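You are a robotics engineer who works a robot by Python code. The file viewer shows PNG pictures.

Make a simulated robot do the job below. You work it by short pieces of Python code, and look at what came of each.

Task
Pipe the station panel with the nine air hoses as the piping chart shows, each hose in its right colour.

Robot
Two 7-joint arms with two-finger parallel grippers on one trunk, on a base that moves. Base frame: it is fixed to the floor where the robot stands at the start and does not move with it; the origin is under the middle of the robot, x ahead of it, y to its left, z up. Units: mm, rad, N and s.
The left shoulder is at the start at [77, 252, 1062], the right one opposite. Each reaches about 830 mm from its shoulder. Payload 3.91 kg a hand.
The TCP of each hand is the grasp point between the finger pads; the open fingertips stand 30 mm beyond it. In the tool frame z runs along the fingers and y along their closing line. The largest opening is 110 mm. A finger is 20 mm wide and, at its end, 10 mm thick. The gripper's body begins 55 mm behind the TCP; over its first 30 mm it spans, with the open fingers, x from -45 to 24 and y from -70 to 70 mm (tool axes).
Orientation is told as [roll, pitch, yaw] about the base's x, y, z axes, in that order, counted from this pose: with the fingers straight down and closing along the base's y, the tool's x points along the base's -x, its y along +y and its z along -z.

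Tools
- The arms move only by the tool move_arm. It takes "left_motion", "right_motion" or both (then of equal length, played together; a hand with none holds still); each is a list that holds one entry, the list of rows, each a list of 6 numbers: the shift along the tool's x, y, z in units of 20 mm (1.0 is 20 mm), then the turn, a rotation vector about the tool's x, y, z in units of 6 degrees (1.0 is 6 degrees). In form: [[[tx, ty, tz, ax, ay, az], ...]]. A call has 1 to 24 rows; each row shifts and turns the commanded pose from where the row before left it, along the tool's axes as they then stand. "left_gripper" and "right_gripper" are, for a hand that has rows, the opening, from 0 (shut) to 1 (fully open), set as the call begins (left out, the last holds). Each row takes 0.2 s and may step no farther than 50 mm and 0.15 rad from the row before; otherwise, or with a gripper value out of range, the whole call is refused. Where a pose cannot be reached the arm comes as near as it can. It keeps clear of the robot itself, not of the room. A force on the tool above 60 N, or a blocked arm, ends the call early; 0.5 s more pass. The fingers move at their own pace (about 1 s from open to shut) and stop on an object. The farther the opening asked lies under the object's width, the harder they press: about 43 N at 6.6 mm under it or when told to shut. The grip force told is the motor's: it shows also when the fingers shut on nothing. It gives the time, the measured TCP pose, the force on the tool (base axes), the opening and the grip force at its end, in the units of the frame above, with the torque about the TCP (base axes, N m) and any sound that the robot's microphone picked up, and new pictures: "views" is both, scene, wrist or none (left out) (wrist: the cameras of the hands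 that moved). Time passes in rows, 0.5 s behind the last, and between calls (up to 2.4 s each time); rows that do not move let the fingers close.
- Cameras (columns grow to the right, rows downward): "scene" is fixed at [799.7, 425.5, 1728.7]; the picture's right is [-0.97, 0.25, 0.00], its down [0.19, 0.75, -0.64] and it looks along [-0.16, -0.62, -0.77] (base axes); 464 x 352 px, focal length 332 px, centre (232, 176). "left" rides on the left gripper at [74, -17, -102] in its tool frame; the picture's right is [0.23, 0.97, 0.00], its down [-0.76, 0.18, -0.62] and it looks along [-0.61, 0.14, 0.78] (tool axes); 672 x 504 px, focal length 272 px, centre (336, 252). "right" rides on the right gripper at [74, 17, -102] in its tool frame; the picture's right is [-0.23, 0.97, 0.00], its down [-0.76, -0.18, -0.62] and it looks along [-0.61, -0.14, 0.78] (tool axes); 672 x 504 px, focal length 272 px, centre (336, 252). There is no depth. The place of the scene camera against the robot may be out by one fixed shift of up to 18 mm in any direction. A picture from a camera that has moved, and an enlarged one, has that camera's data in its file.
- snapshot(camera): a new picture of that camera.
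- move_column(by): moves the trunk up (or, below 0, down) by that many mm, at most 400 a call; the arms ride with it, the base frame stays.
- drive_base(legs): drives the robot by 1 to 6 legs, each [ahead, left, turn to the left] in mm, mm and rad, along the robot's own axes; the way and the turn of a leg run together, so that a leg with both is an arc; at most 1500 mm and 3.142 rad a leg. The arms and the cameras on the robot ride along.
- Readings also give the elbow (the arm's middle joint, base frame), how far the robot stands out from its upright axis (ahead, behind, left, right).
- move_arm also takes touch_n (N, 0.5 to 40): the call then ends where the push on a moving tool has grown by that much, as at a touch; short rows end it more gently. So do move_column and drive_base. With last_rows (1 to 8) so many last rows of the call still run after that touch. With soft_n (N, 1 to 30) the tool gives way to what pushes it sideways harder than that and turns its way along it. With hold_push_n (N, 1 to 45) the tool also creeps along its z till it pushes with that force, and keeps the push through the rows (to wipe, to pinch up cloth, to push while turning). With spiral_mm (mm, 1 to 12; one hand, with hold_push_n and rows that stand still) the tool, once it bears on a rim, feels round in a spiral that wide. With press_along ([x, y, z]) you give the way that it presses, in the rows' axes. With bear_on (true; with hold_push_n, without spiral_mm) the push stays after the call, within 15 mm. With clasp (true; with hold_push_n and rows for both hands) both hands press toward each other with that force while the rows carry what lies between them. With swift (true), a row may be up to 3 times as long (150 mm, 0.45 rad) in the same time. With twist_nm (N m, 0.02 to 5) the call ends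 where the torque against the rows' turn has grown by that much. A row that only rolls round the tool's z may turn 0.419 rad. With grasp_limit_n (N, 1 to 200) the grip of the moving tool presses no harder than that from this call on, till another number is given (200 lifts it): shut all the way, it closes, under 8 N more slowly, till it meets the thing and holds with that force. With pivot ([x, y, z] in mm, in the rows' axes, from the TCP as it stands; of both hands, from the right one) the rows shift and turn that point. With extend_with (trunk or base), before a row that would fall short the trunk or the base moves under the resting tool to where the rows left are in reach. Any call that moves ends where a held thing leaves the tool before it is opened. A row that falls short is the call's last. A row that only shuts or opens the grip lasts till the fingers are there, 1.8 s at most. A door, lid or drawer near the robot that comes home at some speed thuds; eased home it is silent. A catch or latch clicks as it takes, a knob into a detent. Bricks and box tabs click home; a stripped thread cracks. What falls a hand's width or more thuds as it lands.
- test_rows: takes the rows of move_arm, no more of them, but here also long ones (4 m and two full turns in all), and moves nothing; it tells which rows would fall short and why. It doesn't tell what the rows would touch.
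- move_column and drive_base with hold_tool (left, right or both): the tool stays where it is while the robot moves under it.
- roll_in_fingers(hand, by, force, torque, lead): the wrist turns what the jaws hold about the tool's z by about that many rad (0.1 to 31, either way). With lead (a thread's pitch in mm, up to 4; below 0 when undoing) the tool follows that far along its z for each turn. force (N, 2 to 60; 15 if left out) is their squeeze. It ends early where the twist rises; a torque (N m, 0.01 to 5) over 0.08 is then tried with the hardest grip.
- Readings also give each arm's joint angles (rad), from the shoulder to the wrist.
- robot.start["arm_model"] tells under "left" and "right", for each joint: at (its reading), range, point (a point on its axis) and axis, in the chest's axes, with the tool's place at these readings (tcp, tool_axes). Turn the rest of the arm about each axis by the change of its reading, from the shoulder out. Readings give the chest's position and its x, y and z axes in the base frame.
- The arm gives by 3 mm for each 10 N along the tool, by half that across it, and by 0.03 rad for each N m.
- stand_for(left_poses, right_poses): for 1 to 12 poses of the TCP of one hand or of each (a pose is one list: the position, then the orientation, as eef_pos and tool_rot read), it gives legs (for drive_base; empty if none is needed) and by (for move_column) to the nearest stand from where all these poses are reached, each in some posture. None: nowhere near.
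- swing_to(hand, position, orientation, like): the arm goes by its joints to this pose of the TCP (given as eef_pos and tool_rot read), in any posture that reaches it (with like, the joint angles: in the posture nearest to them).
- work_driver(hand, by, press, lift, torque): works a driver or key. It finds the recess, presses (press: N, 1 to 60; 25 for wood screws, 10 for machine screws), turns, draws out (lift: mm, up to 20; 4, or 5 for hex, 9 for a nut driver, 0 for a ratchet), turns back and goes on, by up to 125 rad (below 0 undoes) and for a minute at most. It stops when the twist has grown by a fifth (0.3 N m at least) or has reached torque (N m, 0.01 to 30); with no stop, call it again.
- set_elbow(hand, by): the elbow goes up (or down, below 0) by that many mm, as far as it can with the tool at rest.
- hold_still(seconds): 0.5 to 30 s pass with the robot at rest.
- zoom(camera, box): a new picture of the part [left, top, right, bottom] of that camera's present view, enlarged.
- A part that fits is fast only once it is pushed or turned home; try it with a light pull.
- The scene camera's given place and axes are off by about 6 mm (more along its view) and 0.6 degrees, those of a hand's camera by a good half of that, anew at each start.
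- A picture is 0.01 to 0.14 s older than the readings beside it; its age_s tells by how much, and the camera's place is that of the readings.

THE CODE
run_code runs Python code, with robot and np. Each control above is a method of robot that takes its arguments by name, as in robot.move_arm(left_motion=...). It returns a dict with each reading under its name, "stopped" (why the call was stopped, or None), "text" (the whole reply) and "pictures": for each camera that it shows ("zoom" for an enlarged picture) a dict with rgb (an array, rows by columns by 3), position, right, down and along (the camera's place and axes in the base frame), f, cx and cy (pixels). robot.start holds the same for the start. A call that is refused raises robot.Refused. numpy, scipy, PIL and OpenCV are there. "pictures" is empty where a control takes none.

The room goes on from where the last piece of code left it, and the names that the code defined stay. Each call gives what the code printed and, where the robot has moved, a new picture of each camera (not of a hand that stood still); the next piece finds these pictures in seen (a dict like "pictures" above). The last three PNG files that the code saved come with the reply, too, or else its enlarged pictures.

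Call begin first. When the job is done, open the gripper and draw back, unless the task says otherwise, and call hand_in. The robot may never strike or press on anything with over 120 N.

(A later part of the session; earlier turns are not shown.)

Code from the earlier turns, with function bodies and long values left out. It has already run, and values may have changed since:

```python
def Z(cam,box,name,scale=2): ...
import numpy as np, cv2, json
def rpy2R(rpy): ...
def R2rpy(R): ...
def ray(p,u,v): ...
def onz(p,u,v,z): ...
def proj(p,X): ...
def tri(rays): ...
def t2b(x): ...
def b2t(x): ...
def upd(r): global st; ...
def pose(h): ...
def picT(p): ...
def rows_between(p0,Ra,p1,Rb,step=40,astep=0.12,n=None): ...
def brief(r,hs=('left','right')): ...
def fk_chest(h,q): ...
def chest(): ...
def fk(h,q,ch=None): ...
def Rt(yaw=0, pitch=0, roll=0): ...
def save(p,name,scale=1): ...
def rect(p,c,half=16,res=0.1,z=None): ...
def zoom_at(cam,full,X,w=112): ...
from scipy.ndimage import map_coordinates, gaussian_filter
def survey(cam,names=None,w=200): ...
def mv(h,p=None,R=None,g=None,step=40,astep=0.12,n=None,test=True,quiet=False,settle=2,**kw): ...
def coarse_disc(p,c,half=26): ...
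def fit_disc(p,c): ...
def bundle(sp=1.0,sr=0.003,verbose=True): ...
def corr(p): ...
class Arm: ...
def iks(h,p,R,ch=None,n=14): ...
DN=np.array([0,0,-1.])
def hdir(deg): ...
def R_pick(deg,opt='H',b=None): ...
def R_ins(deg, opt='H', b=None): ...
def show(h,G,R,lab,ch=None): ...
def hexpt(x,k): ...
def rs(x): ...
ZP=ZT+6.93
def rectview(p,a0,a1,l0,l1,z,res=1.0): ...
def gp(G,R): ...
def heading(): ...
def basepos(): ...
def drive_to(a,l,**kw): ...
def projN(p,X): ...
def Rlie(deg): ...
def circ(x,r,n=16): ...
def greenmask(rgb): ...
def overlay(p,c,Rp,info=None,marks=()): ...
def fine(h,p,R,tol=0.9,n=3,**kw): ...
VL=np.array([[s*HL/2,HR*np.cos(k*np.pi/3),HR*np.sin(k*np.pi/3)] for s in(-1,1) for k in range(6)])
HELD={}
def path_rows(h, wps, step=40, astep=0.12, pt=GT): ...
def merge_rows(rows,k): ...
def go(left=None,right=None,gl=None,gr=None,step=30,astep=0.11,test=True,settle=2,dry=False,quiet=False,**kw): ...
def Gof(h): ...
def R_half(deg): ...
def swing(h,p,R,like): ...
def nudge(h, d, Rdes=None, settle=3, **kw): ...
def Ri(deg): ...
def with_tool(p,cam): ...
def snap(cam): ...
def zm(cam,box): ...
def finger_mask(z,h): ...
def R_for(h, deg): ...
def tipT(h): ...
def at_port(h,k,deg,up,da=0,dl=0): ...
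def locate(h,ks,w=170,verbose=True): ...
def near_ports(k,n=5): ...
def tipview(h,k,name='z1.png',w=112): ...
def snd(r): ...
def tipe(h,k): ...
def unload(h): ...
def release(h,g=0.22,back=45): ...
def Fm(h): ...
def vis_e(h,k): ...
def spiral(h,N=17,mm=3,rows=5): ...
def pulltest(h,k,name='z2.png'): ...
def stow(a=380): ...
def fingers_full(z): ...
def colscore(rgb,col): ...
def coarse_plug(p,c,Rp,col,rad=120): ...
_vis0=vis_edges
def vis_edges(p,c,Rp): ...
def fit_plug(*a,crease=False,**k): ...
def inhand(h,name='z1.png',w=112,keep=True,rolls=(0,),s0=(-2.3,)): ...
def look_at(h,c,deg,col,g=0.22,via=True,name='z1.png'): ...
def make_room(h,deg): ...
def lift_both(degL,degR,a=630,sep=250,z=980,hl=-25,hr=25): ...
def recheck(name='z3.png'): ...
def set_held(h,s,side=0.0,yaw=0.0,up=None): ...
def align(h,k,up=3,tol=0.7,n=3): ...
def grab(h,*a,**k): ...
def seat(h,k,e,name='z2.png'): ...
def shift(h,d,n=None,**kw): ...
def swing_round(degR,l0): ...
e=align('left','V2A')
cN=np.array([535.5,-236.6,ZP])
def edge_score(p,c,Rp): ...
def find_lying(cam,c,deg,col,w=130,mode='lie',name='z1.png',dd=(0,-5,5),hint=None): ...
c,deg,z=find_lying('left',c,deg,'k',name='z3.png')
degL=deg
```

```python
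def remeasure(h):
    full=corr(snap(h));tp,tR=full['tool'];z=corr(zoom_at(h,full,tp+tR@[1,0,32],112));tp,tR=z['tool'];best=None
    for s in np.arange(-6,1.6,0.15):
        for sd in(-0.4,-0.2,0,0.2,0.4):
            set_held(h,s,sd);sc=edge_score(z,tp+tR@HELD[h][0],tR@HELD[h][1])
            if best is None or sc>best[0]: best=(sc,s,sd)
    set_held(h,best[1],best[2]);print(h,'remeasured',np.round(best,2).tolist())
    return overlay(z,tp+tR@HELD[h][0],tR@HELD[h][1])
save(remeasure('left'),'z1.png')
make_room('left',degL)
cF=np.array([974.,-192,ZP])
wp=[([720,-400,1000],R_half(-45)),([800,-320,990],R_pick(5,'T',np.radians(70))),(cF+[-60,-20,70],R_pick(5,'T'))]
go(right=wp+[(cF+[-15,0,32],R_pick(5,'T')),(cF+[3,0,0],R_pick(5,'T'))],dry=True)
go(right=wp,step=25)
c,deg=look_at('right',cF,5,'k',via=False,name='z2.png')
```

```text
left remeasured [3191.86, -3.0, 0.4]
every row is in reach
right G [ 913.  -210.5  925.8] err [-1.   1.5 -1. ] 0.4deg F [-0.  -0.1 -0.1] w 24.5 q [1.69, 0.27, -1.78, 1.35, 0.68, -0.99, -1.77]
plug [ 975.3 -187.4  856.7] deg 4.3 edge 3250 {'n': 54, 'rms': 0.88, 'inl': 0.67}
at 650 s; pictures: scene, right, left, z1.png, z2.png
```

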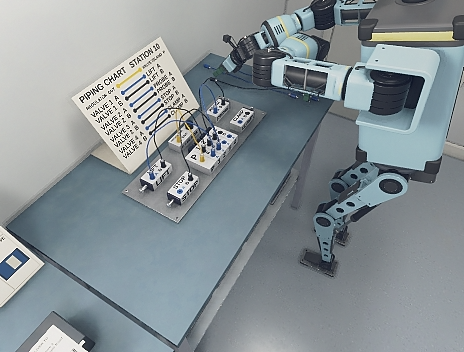

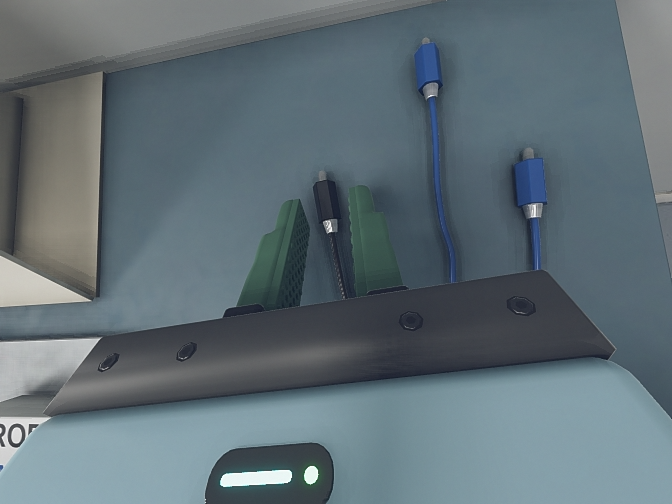

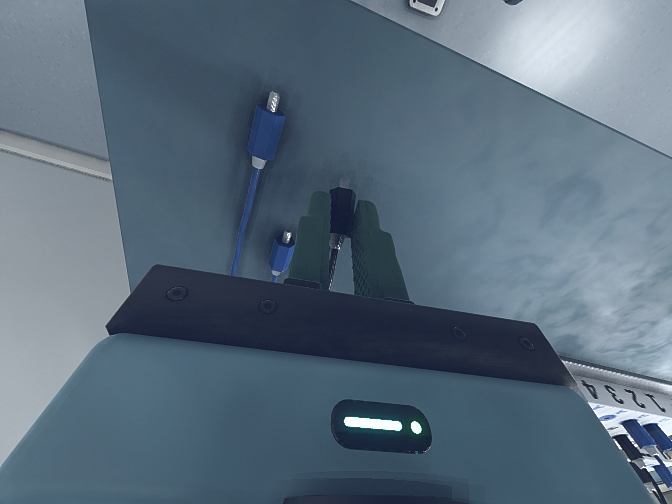

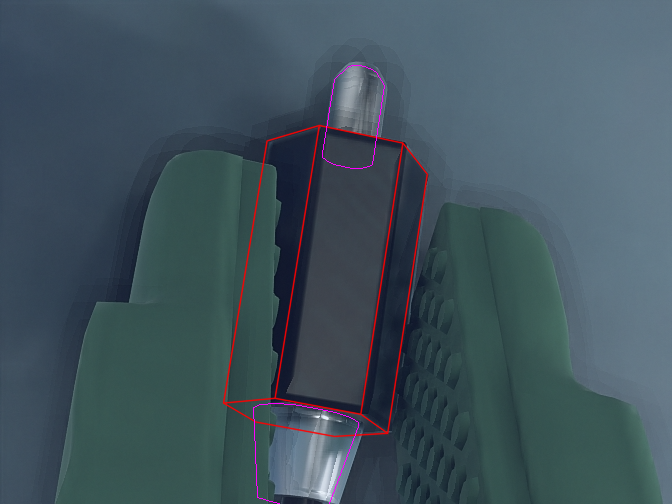

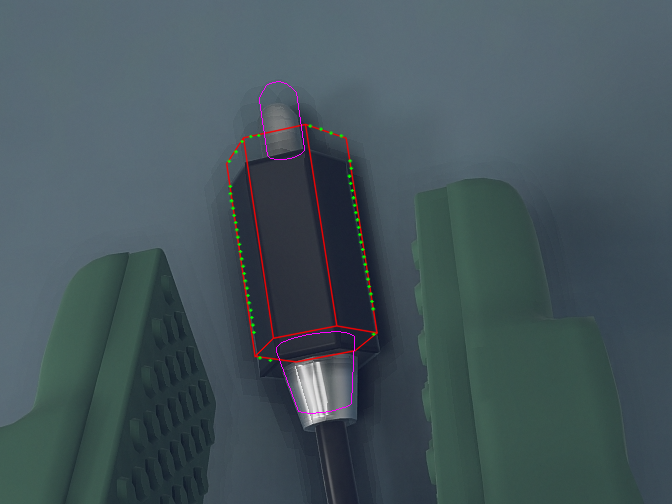

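```python
set_held('left',-3.0,0.0)
_fl0=find_lying
def find_lying(cam,c,deg,col,w=130,mode='lie',name='z1.png',**k):
    c,deg,z=_fl0(cam,c,deg,col,w,mode,None,**k);u=hdir(deg);ss=np.arange(-5,5,0.15)
    sc=[edge_score(z,c+s*u,Rlie(deg)) for s in ss];s=ss[int(np.argmax(sc))];c=c+s*u
    if abs(s)>0.5: print('  along fix %.1f'%s)
    if name: save(overlay(z,c,Rlie(deg)),name)
    return c,deg,z
c,deg,z=find_lying('right',c,deg,'k',name='z3.png')
grab('right',c,deg,'k',name='z1.png');degR=deg
save(remeasure('right'),'z2.png')
```

```text
plug [ 975.2 -187.4  856.7] deg 4.4 edge 2953 {'n': 54, 'rms': 0.96, 'inl': 0.7}
  along fix -3.0
plug [ 972.7 -188.8  856.7] deg 5.5 edge 4284 {'n': 62, 'rms': 0.05, 'inl': 0.95}
  offset [-0.2  1.3  0. ]
plug [ 976.1 -188.1  856.7] deg 5.7 edge 4160 {'n': 56, 'rms': 0.51, 'inl': 0.82}
  along fix -2.6
  offset [ 1.4 -1.   0. ]
plug [ 973.3 -188.   856.7] deg 5.1 edge 3865 {'n': 62, 'rms': 0.43, 'inl': 0.77}
  offset [-0.6  0.5  0. ]
corner z 848.8 F [ 0.4 -0.2  0.3] stopped in row 13 (right hand): the force on the tool change
width 14.2 grip 43.2 F [ 0.2 -0.2  0.2]
right held along/side [-1.8  0.4] yaw 0.0 roll 0 {'n': 82, 'rms': 1.24, 'inl': 0.68}
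right remeasured [2660.86, -1.8, -0.2]
at 658 s; pictures: scene, right, z3.png, z1.png, z2.png
```

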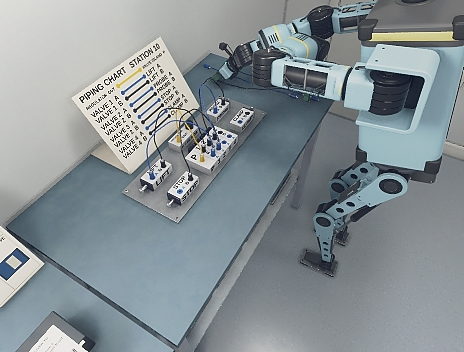

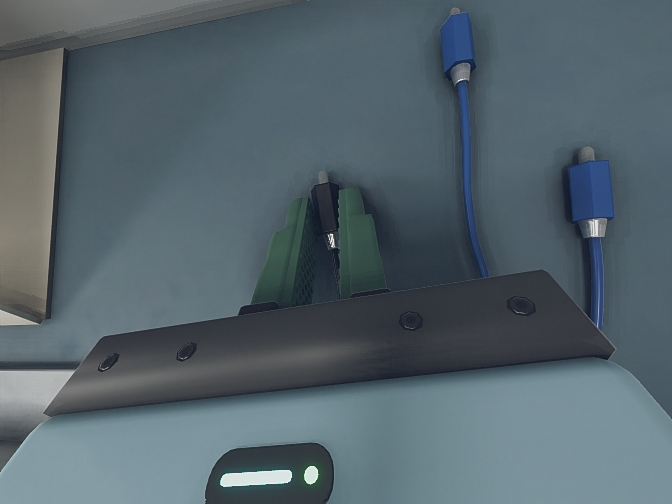

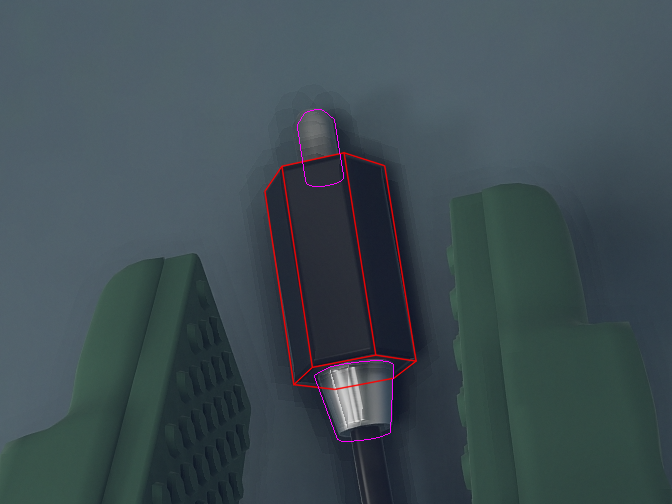

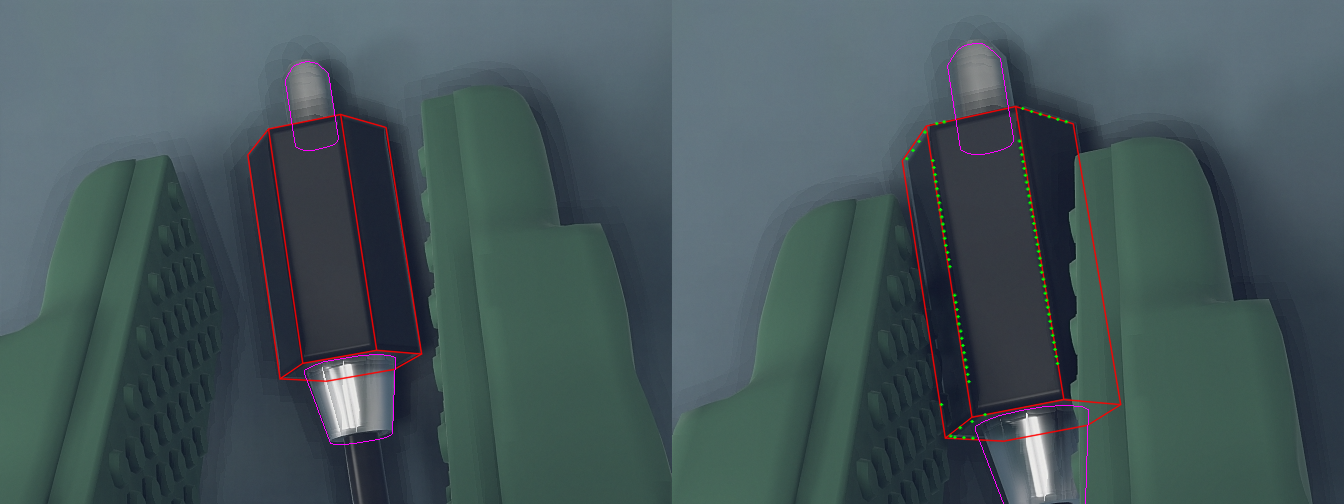

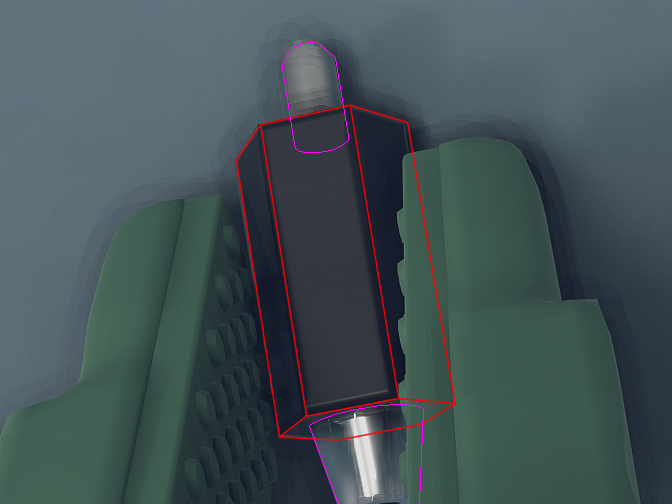

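```python
set_held('right',-1.8,0.0)
swing_round(degR,0)
drive_to(150,-160)
drive_to(150,20)
m=basepos()[1]
go(left=[([630,m+115,980],Ri(0))],right=[([630,m-135,980],Ri(25))],step=15,astep=0.08)
go(left=[at_port('left','V4B',10,28,da=-60,dl=-8),at_port('left','V4B',10,15)],right=[([650,-115,965],Ri(25)),([675,-110,960],Ri(25))],step=10)
e=align('left','V4B')
save(np.hstack([tipview('left',None,None),tipview('right',None,None)]),'z1.png')
save(zm('scene',[130,70,270,200]),'z3.png',2)
```

```text
left G [597.5   9.8 963.7] err [ 0.   2.6 -1.3] 0.5deg F [ 1.3 -0.   0.4] w 14.5 q [1.9, 0.79, -1.78, 2.23, 1.51, -1.42, -0.14]
right G [ 606.9 -333.2  965.4] err [-0.6 -0.5  0.4] 0.6deg F [ 0.6 -0.6  0.9] w 14.2 q [1.67, 0.81, -1.51, 2.21, 1.44, -1.58, -0.17]
base [ 149.3 -159.7] 0.002 stop None
base [147.3  16.1] -0.001 stop None
left G [629.8 131.8 979.9] err [-0.2  0.7 -0.1] 0.2deg F [0.3 0.3 0.9] w 14.5 q [1.62, 0.62, -1.65, 2.23, 0.52, -1.58, 1.64]
right G [ 629.9 -116.9  982.3] err [-0.1  2.   2.3] 0.5deg F [ 0.5 -0.4  0.5] w 14.2 q [1.35, 0.89, -1.32, 2.28, 0.61, -1.19, 0.99]
left G [746.3 123.2 927.2] err [-0.1  0.6  0.9] 0.2deg F [-0.6  0.4  0.5] w 14.5 q [1.56, 0.42, -1.64, 1.69, 0.5, -1.4, 1.6]
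right G [ 674.1 -109.6  959.4] err [-0.9  0.4 -0.6] 0.3deg F [ 0.4  0.8 -0.1] w 14.2 q [1.32, 0.82, -1.33, 2.1, 0.6, -1.09, 0.94]
tip-port [ 0.   0.6 15.9] lean [-0.1 -0. ]
tip-port [-0.2  0.1  2.4] lean [-0. -0.]
at 682 s; pictures: scene, right, left, z1.png, z3.png
```

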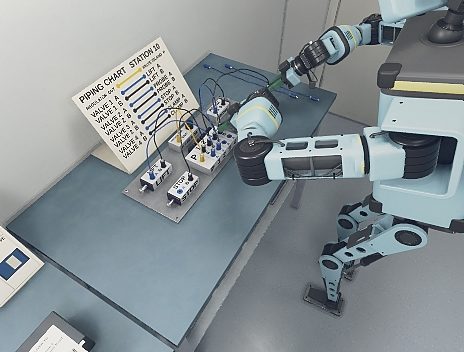

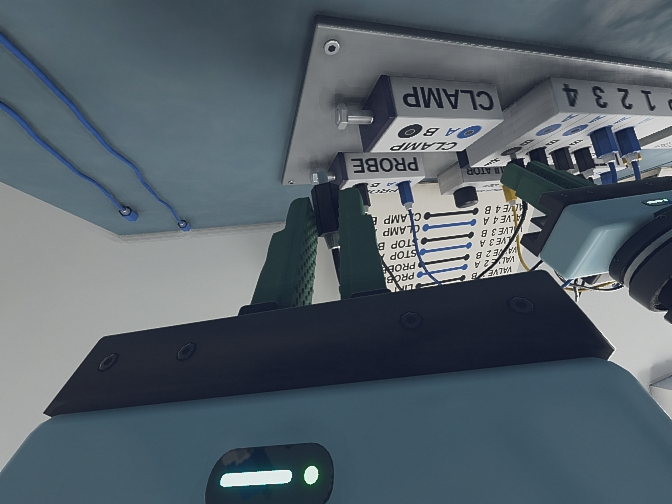

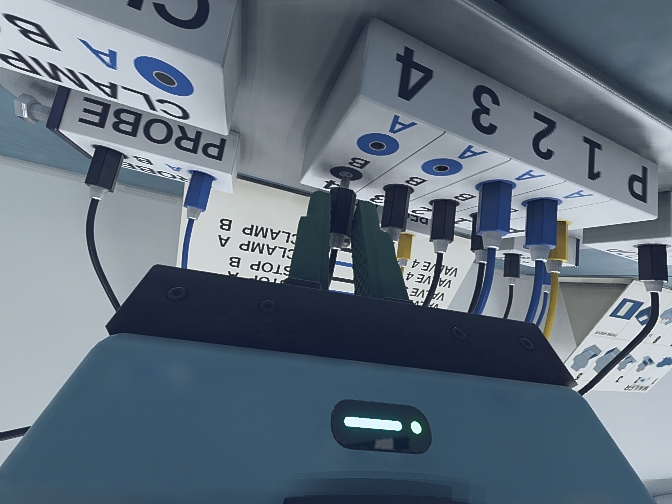

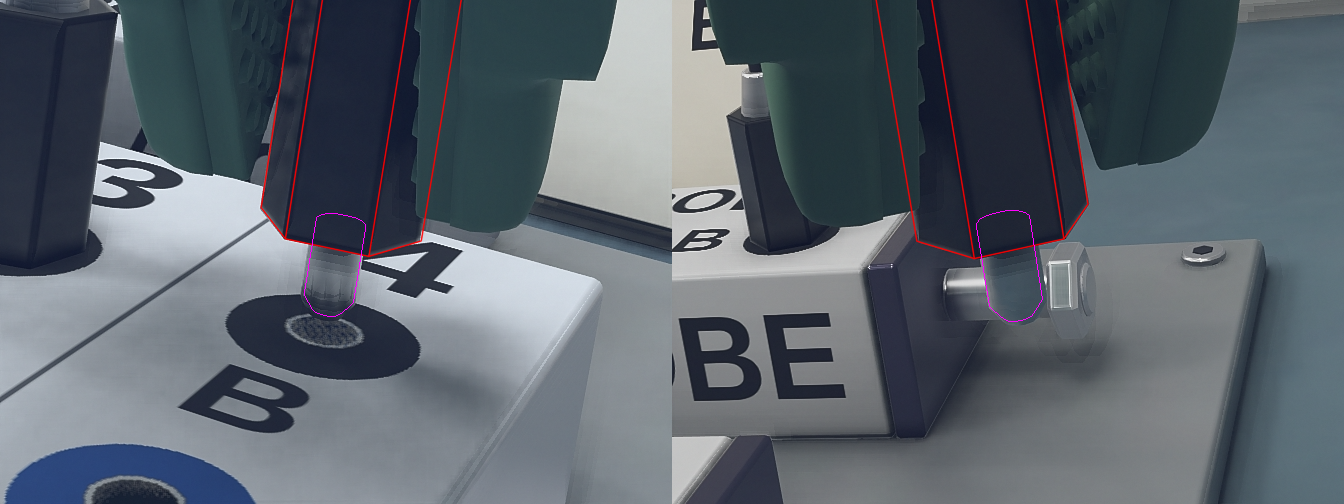

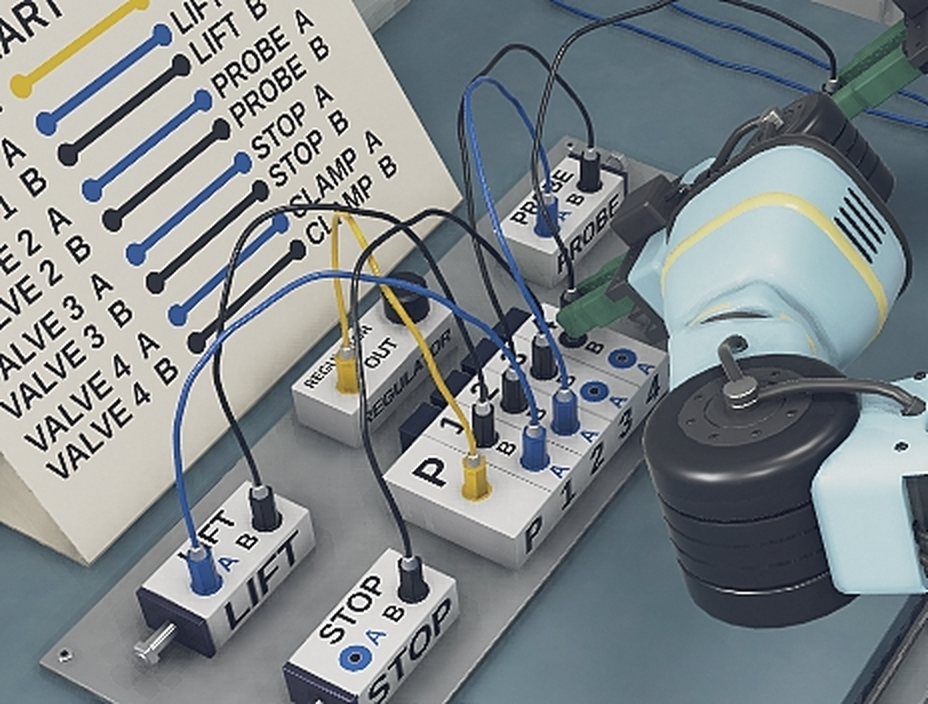

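```python
seat('left','V4B',e,name='z1.png')
release('left')
go(left=[([640,120,975],Ri(5)),([610,220,990],Ri(-15))],step=18,quiet=True)
go(right=[at_port('right','CLAMPB',20,35,da=-10,dl=-10),at_port('right','CLAMPB',20,16)],step=12)
e=align('right','CLAMPB')
seat('right','CLAMPB',e)
release('right')
go(right=[([620,-80,990],Ri(22))],step=20,quiet=True)
save(zm('scene',[130,70,270,200]),'z3.png',2)
```

```text
['the left tool went since the first touch: [-0.8, 0.3, -7.2]'] ['heard: snap'] stopped in row 5 (left hand): it sank and bears again, or is held from
pushed [ 1.6  0.3 -9.1]
pulled [ 1.6  0.3 -9.1] [ 0.8 -2.6 -3.9]
unloaded [-0.8 -1.  -1.4]
opened 24.7 [ 0.2 -0.4  0.1]
back [715.1 116.6 932.1] [-0.7  0.4 -0.9] None []
right G [711.7 -23.  924.5] err [ 2.3 -0.8 -4.2] 0.1deg F [ 0.   0.7 -0.5] w 14.2 q [1.31, 0.48, -1.36, 1.82, 0.45, -1.18, 1.04]
tip-port [ 1.7 -0.  13.1] lean [ 0.  -0.1]
tip-port [-1.4  0.5  4. ] lean [ 0.  -0.1]
tip-port [-0.7  1.   3. ] lean [-0.  -0.1]
['the right tool went since the first touch: [-0.4, 0.6, -6.5]'] ['heard: snap'] stopped in row 5 (right hand): it sank and bears again, or is held fro
pushed [ 1.5  0.5 -9.5]
pulled [ 1.6  0.5 -9.4] [-2.7  0.3 -6.9]
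unloaded [0.2 0.5 0.6]
opened 24.5 [ 0.   0.1 -0.1]
back [679.8 -31.9 933.9] [-0.8 -0.5 -0.4] None []
at 720 s; pictures: scene, right, left, z1.png, z2.png, z3.png
```

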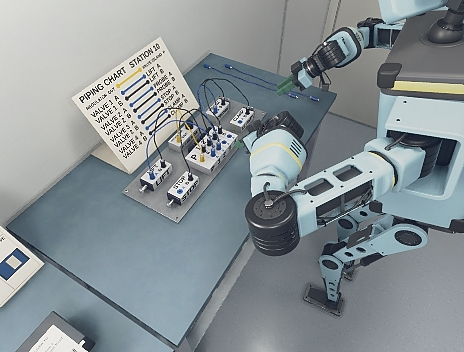

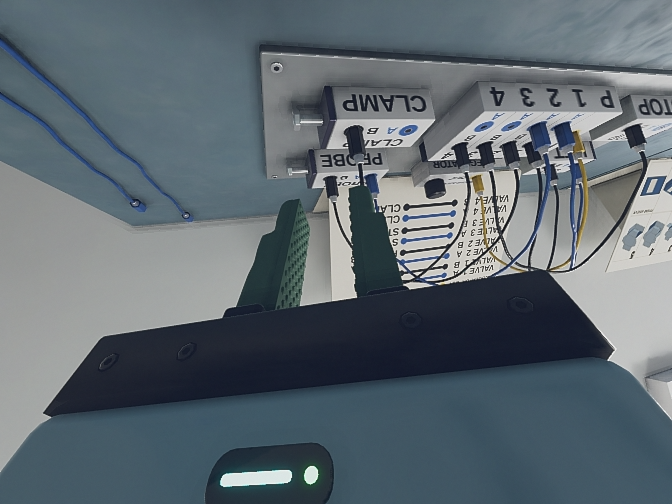

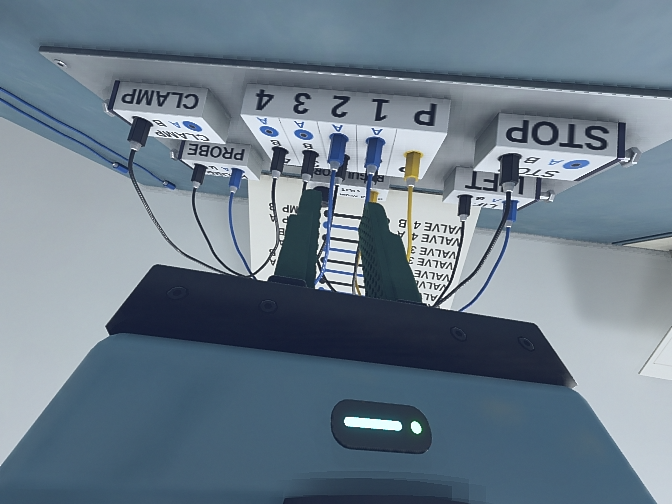

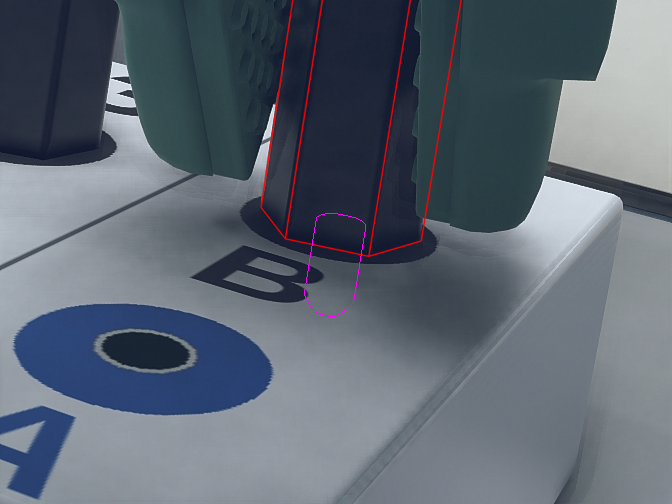

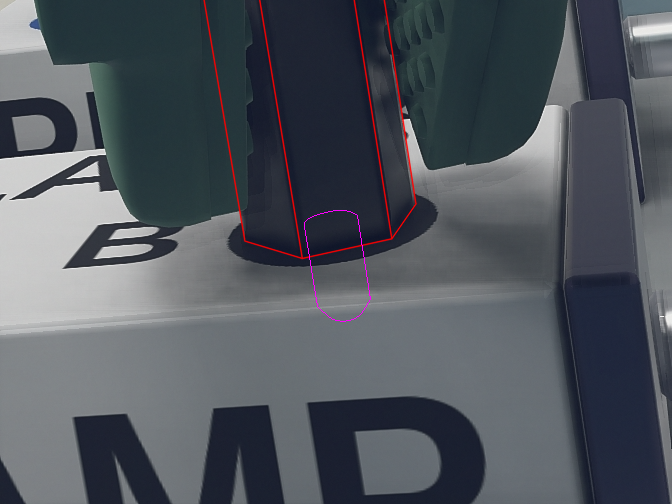

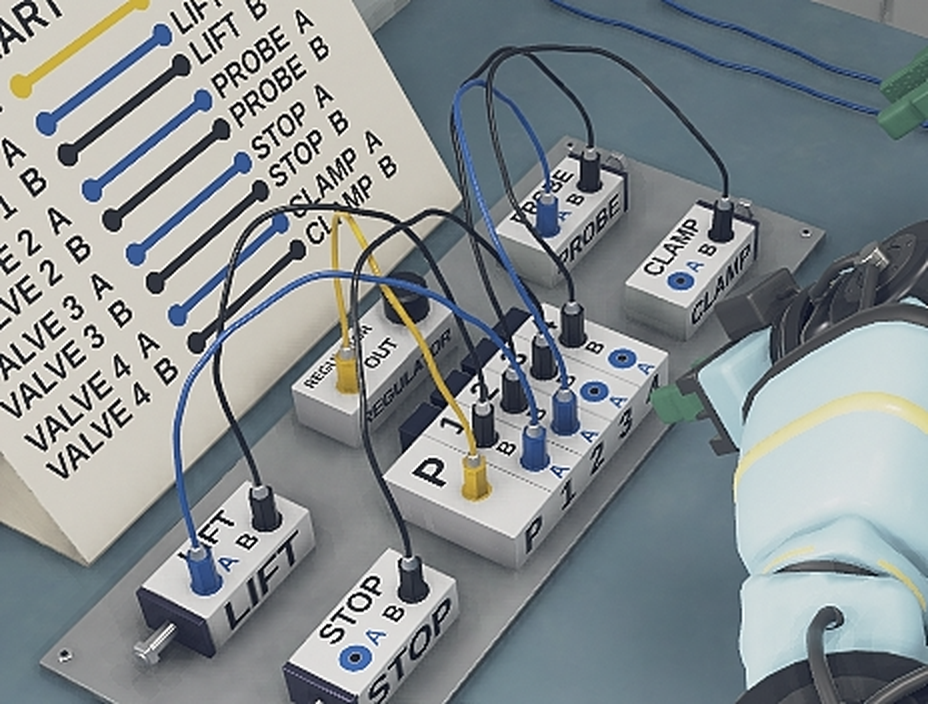

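```python
stow(335)
drive_to(150,-230)
drive_to(245,-230)
fr=corr(snap('right'));save(rectview(fr,450,1150,-450,-100,ZP,1.0),'z3.png')
cN=np.array([530,-285,ZP])
go(left=[([545,-130,1000],R_half(135)),(cN+[10,0,110],R_half(178)),(cN+[15,0,32],R_pick(178,'T')),(cN,R_pick(178,'T'))],dry=True)
go(left=[([545,-130,1000],R_half(135)),(cN+[10,0,110],R_half(178))],step=25)
c,deg=look_at('left',cN,178,'b',via=False,name='z2.png')
grab('left',c,deg,'b',name='z1.png');degL=deg
```

```text
base [ 150.7 -237. ] 0.003 stop None
base [ 222.4 -233.3] 0.003 stop stopped in leg 1: the robot was blocked (the scanner: something stands in the base's way); the commanded pose is now the measured one
every row is in reach
left G [ 541.2 -284.4  968.1] err [1.2 0.6 1.4] 0.2deg F [-0.1 -0.4 -0.4] w 24.7 q [1.86, 0.08, -1.7, 1.89, 1.55, -1.44, 1.78]
plug [ 530.6 -284.4  856.7] deg 176.3 edge 6125 {'n': 52, 'rms': 0.01, 'inl': 0.98}
plug [ 530.1 -283.8  856.7] deg 176.4 edge 7294 {'n': 58, 'rms': 0.5, 'inl': 1.0}
  offset [-1.9  0.   0. ]
plug [ 530.  -284.5  856.7] deg 176.4 edge 7017 {'n': 58, 'rms': 0.5, 'inl': 1.0}
  offset [-0.6 -0.6  0. ]
corner z 851.5 F [-0.1  1.1  1.3] stopped in row 14 (left hand): the force on the tool changed
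width 14.3 grip 43.0 F [-0.1  0.7  0.4]
left held along/side [-1.2 -0.3] yaw -0.8 roll 0 {'n': 76, 'rms': 0.52, 'inl': 0.89}
at 744 s; pictures: scene, right, left, z3.png, z2.png, z1.png
```

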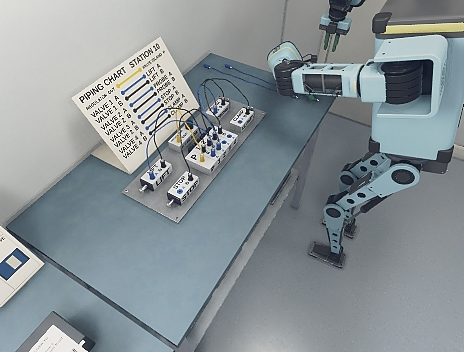

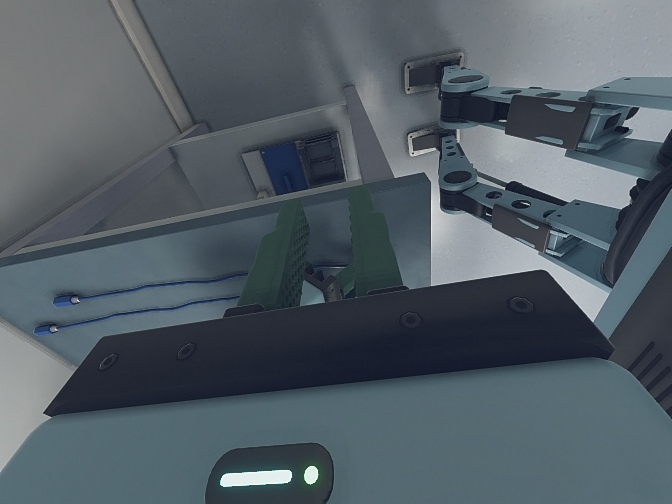

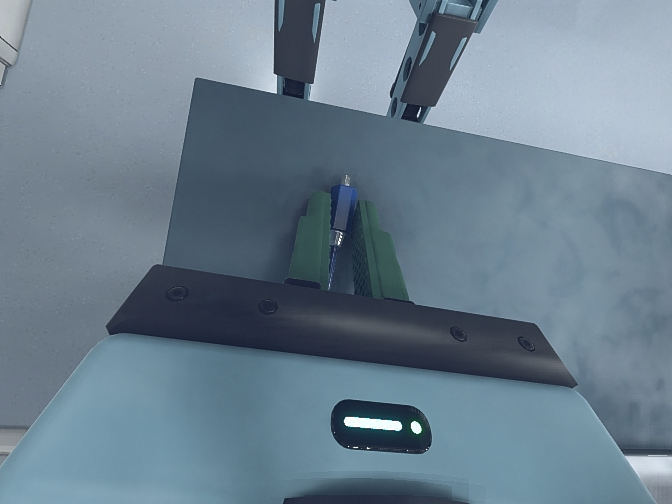

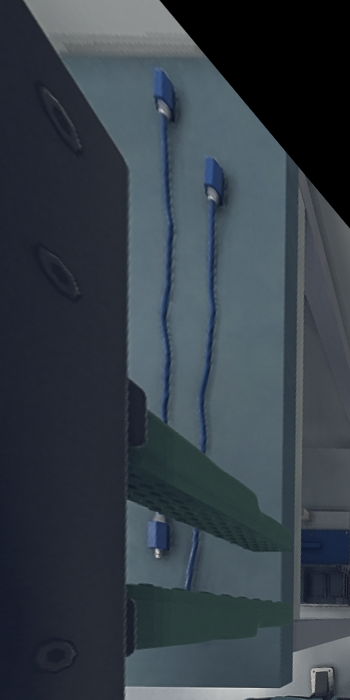

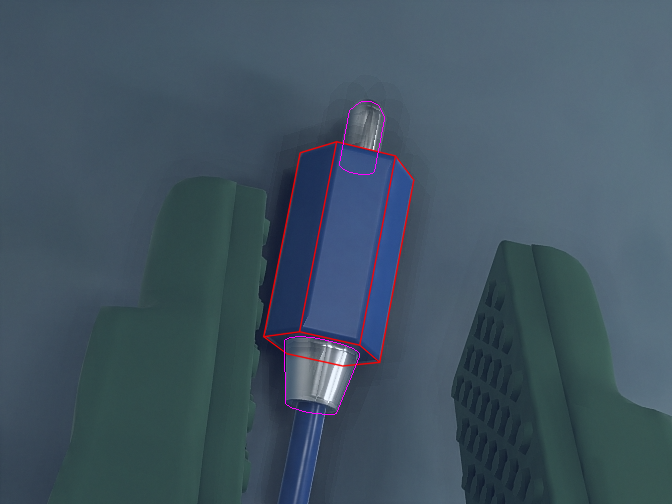

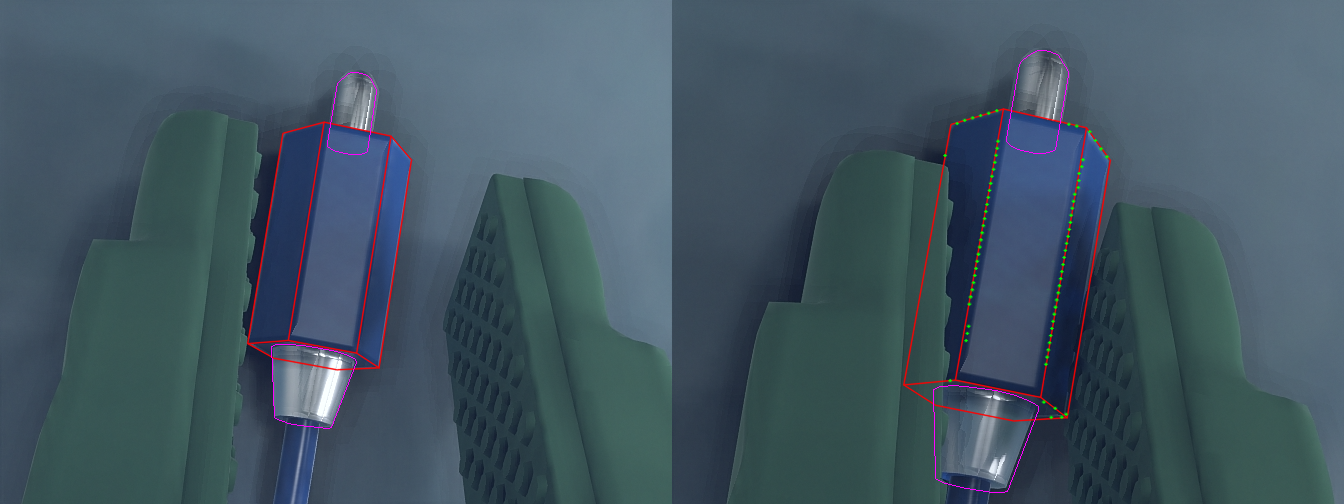

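```python
make_room('left',degL)
cF=np.array([967.,-313,ZP])
wp=[([700,-470,1000],R_half(-45)),([790,-420,990],R_pick(-4,'T',np.radians(70))),(cF+[-60,-20,70],R_pick(-4,'T'))]
go(right=wp+[(cF+[-15,0,32],R_pick(-4,'T')),(cF+[3,0,0],R_pick(-4,'T'))],dry=True)
go(right=wp,step=25)
c,deg=look_at('right',cF,-4,'b',via=False,name='z2.png')
grab('right',c,deg,'b',name='z1.png');degR=deg
```

```text
every row is in reach
right G [ 905.1 -332.4  923.8] err [-1.9  0.6 -2.9] 0.6deg F [0.4 0.1 0.9] w 24.5 q [1.59, 0.33, -1.59, 1.33, 0.59, -1.13, -1.81]
plug [ 966.8 -312.4  856.7] deg -3.8 edge 6069 {'n': 54, 'rms': 0.02, 'inl': 1.0}
plug [ 966.6 -311.9  856.7] deg -3.6 edge 5802 {'n': 64, 'rms': 0.24, 'inl': 0.92}
  offset [ 0.4 -0.5  0. ]
corner z 850.1 F [ 0.2 -0.2  0.5] stopped in row 15 (right hand): the force on the tool change
width 14.3 grip 42.9 F [0.6 0.8 0.1]
right held along/side [-2.9 -0.1] yaw 0.0 roll 0 {'n': 90, 'rms': 0.48, 'inl': 0.89}
at 759 s; pictures: scene, right, left, z2.png, z1.png
```

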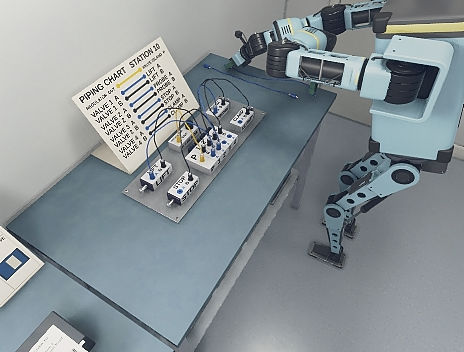

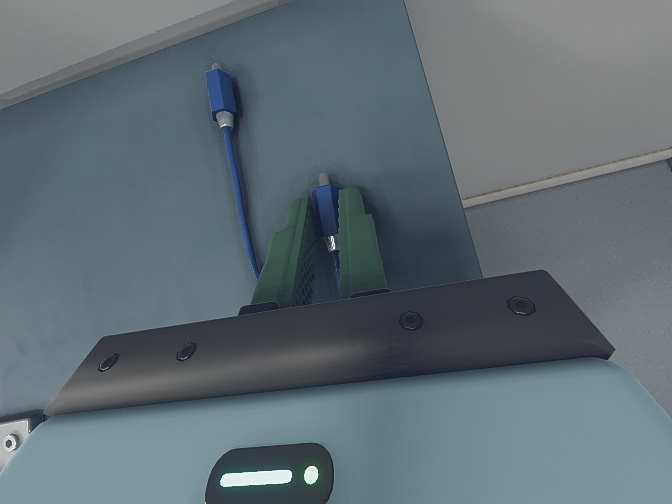

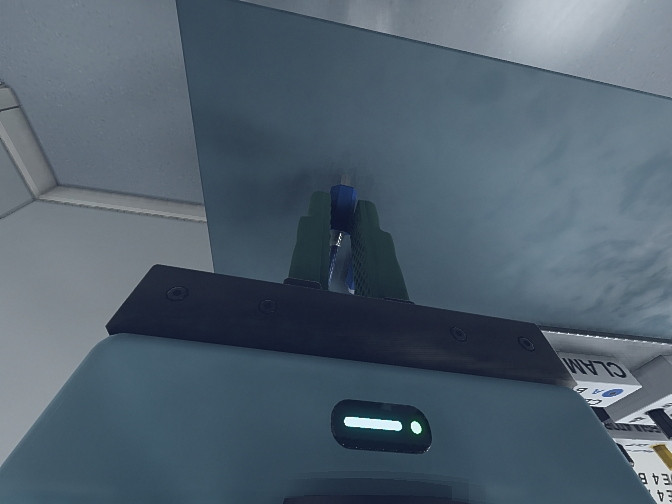

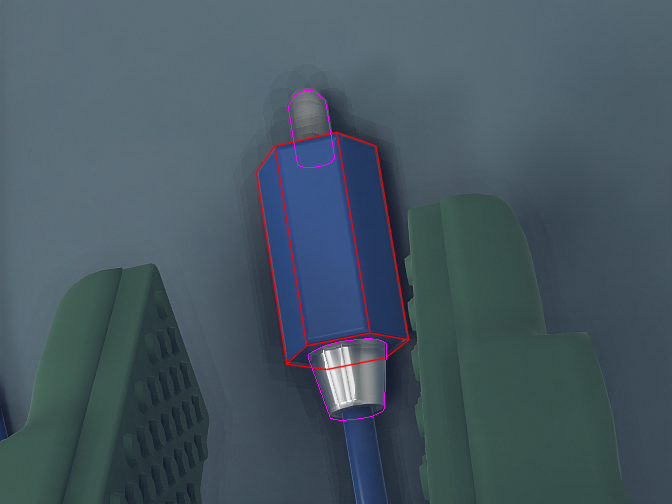

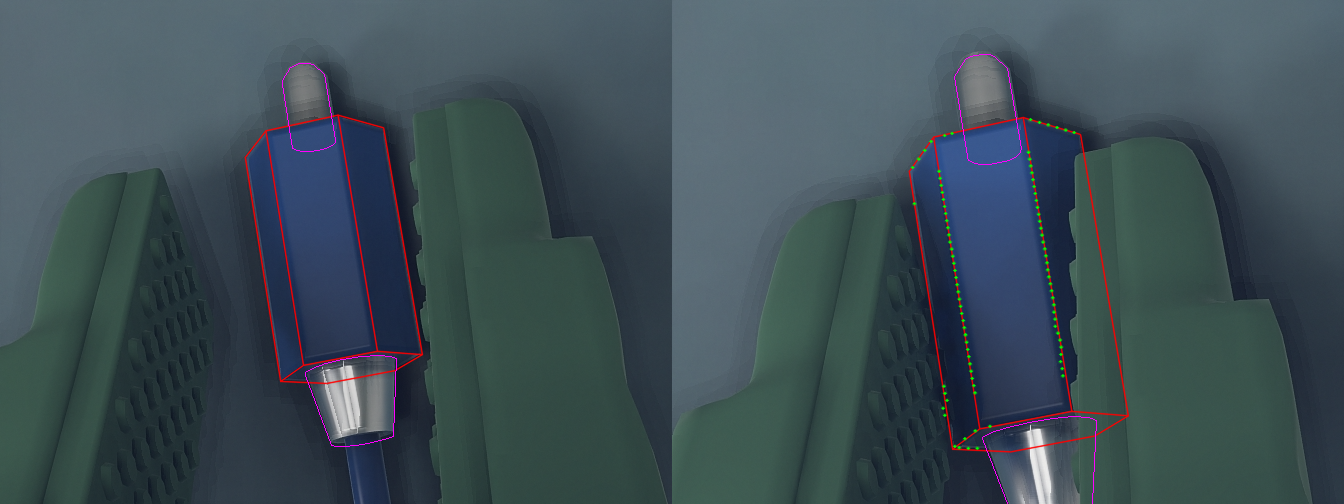

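```python
swing_round(degR,0)
drive_to(145,-230)
drive_to(145,285)
m=basepos()[1]
go(left=[([620,m+128,980],Ri(-20))],right=[([620,m-128,980],Ri(14))],step=15,astep=0.08)
go(right=[at_port('right','V3A',12,32,da=-35,dl=-6),at_port('right','V3A',12,15)],left=[([660,415,965],Ri(-20)),([680,415,955],Ri(-20))],step=10)
e=align('right','V3A')
save(np.hstack([tipview('left',None,None),tipview('right',None,None)]),'z1.png')
save(zm('scene',[130,70,270,200]),'z3.png',2)
```

```text
left G [575.4 -61.3 964.7] err [ 2.9  2.  -0.3] 0.4deg F [-0.7  0.1 -0.6] w 14.3 q [1.94, 0.79, -1.79, 2.24, 1.52, -1.4, -0.13]
right G [ 582.8 -403.1  967.4] err [0.4 0.3 2.4] 0.3deg F [ 0.3 -1.1 -0.3] w 14.3 q [1.44, 0.76, -1.21, 2.22, 1.37, -1.79, -0.19]
base [ 142.5 -227.9] -0.001 stop None
base [143.8 264.7] -0.002 stop None
left G [621.3 391.1 980.2] err [ 1.3 -1.7  0.2] 0.3deg F [ 0.8 -0.1 -0.2] w 14.3 q [1.62, 0.85, -1.62, 2.31, 0.55, -1.22, 1.3]
right G [619.1 135.8 981.1] err [-0.9 -0.9  1.1] 0.4deg F [ 0.1 -0.6  0.9] w 14.3 q [1.1, 0.72, -1.06, 2.32, 0.44, -1.51, 1.04]
left G [680.2 414.9 953.7] err [ 0.2 -0.1 -1.3] 0.4deg F [ 0.5 -0.4  0.5] w 14.3 q [1.61, 0.85, -1.64, 2.09, 0.59, -1.02, 1.17]
right G [707.4 159.1 925.6] err [ 0.4  0.3 -0.7] 0.3deg F [ 0.5  0.5 -0.2] w 14.3 q [1.11, 0.56, -1.09, 1.92, 0.37, -1.31, 0.95]
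tip-port [-0.4  0.4 14.3] lean [-0.1  0.2]
tip-port [ 1.4 -0.5  3. ] lean [-0.2  0.2]
tip-port [-0.1  0.4  3.3] lean [-0.1  0.2]
at 784 s; pictures: scene, right, left, z1.png, z3.png
```

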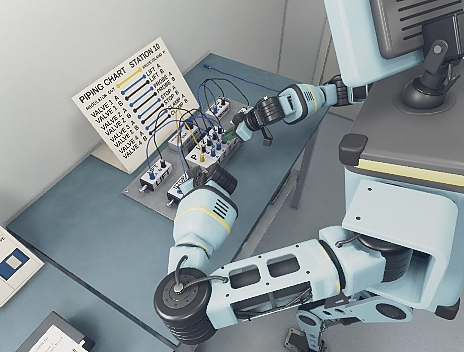

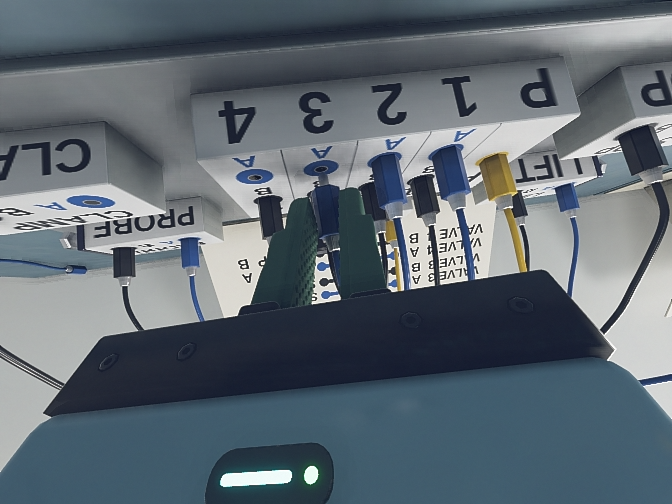

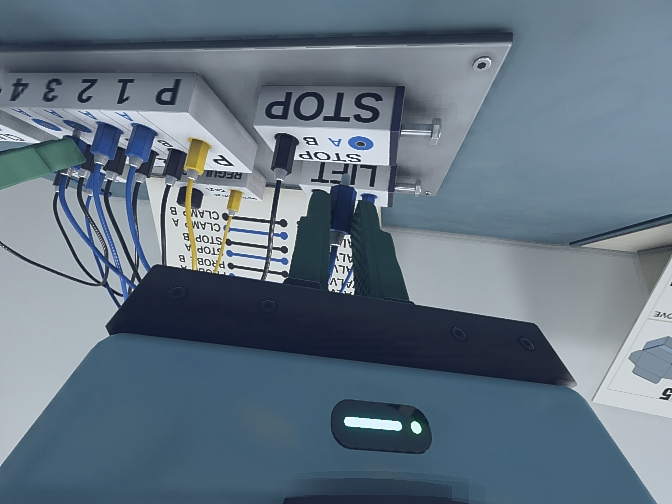

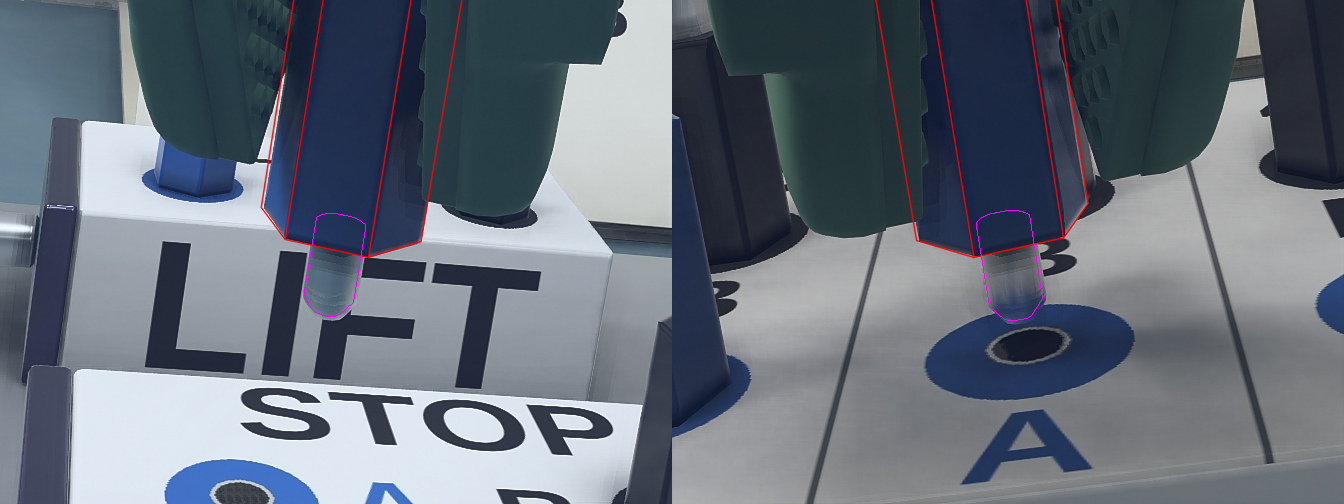

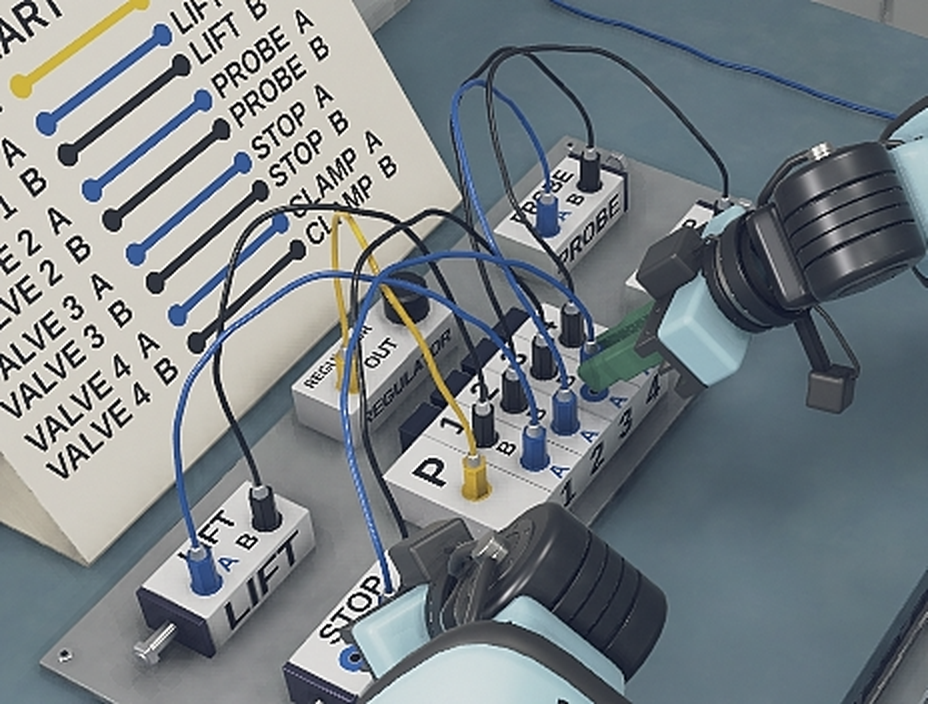

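```python
seat('right','V3A',e,name='z1.png')
release('right')
go(right=[([610,110,985],Ri(18))],step=20,quiet=True)
go(left=[at_port('left','STOPA',-20,16)],step=10)
e=align('left','STOPA')
seat('left','STOPA',e)
release('left')
go(left=[([615,450,990],Ri(-20))],step=20,quiet=True)
save(zm('scene',[130,70,270,200]),'z3.png',2)
```

```text
['the right tool went since the first touch: [1.2, -0.1, -4.3]'] [] None
pushed [ 2.3  0.5 -6.7]
Traceback (most recent call last):
  File "code82", line 2, in <module>
    seat('right','V3A',e,name='z1.png')
    ~~~~^^^^^^^^^^^^^^^^^^^^^^^^^^^^^^^
  File "code58", line 7, in seat
    if not heard: tipview(h,k,name);raise RuntimeError('no snap')
                                    ^^^^^^^^^^^^^^^^^^^^^^^^^^^^^
RuntimeError: no snap
at 803 s; pictures: scene, right, z1.png
```

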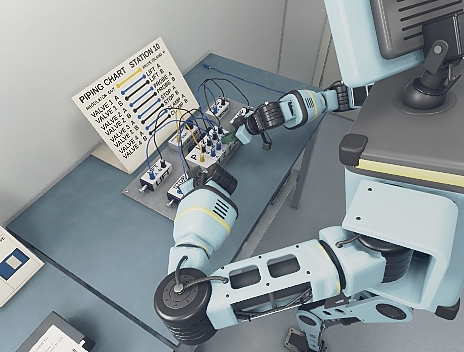

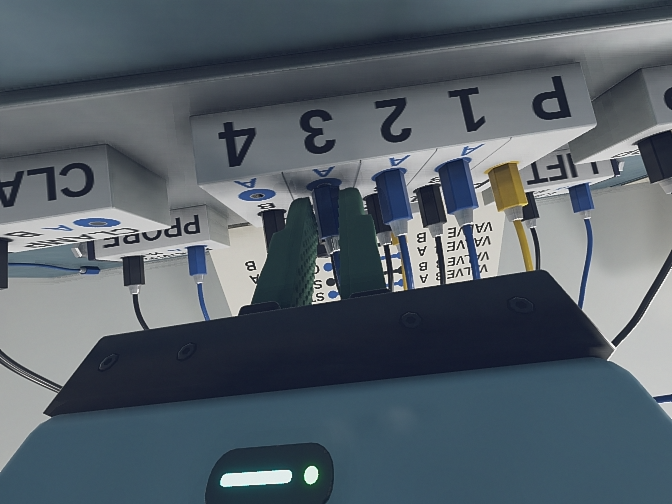

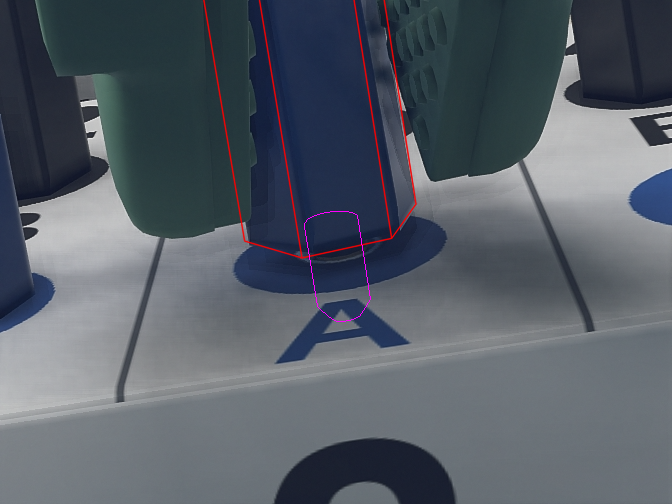

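```python
def push_home(h,k):
    shift(h,[0,0,0],n=4,settle=0);print('start',tipe(h,k),Fm(h))
    heard=False
    for i in range(14):
        F=Fm(h);lat=np.clip(F[:2]*0.15,-0.7,0.7)*(np.abs(F[:2])>1.5)
        r=shift(h,[lat[0],lat[1],-2.0],n=1,settle=4);F=Fm(h);print('  ',tipe(h,k),F,snd(r))
        heard|=any('snap' in s for s in snd(r))
        if r['stopped'] or F[2]>22 or (heard and F[2]>11): break
    print('pushed',vis_e(h,k),heard);return heard
ok=push_home('right','V3A');tipview('right',None,'z1.png');
```

```text
start [ 2.5 -0.6 -7. ] [1.7 2.2 7. ]
   [ 2.7 -0.8 -8.4] [-0.2  1.1  9.3] ['heard: snap']
   [ 2.1 -0.3 -9.3] [-1.2  1.4 10.8] []
   [ 2.2 -0.3 -9.3] [-3.7  0.3 14.7] []
pushed [ 2.3  0.5 -8.8] True
at 807 s; pictures: scene, z1.png
```

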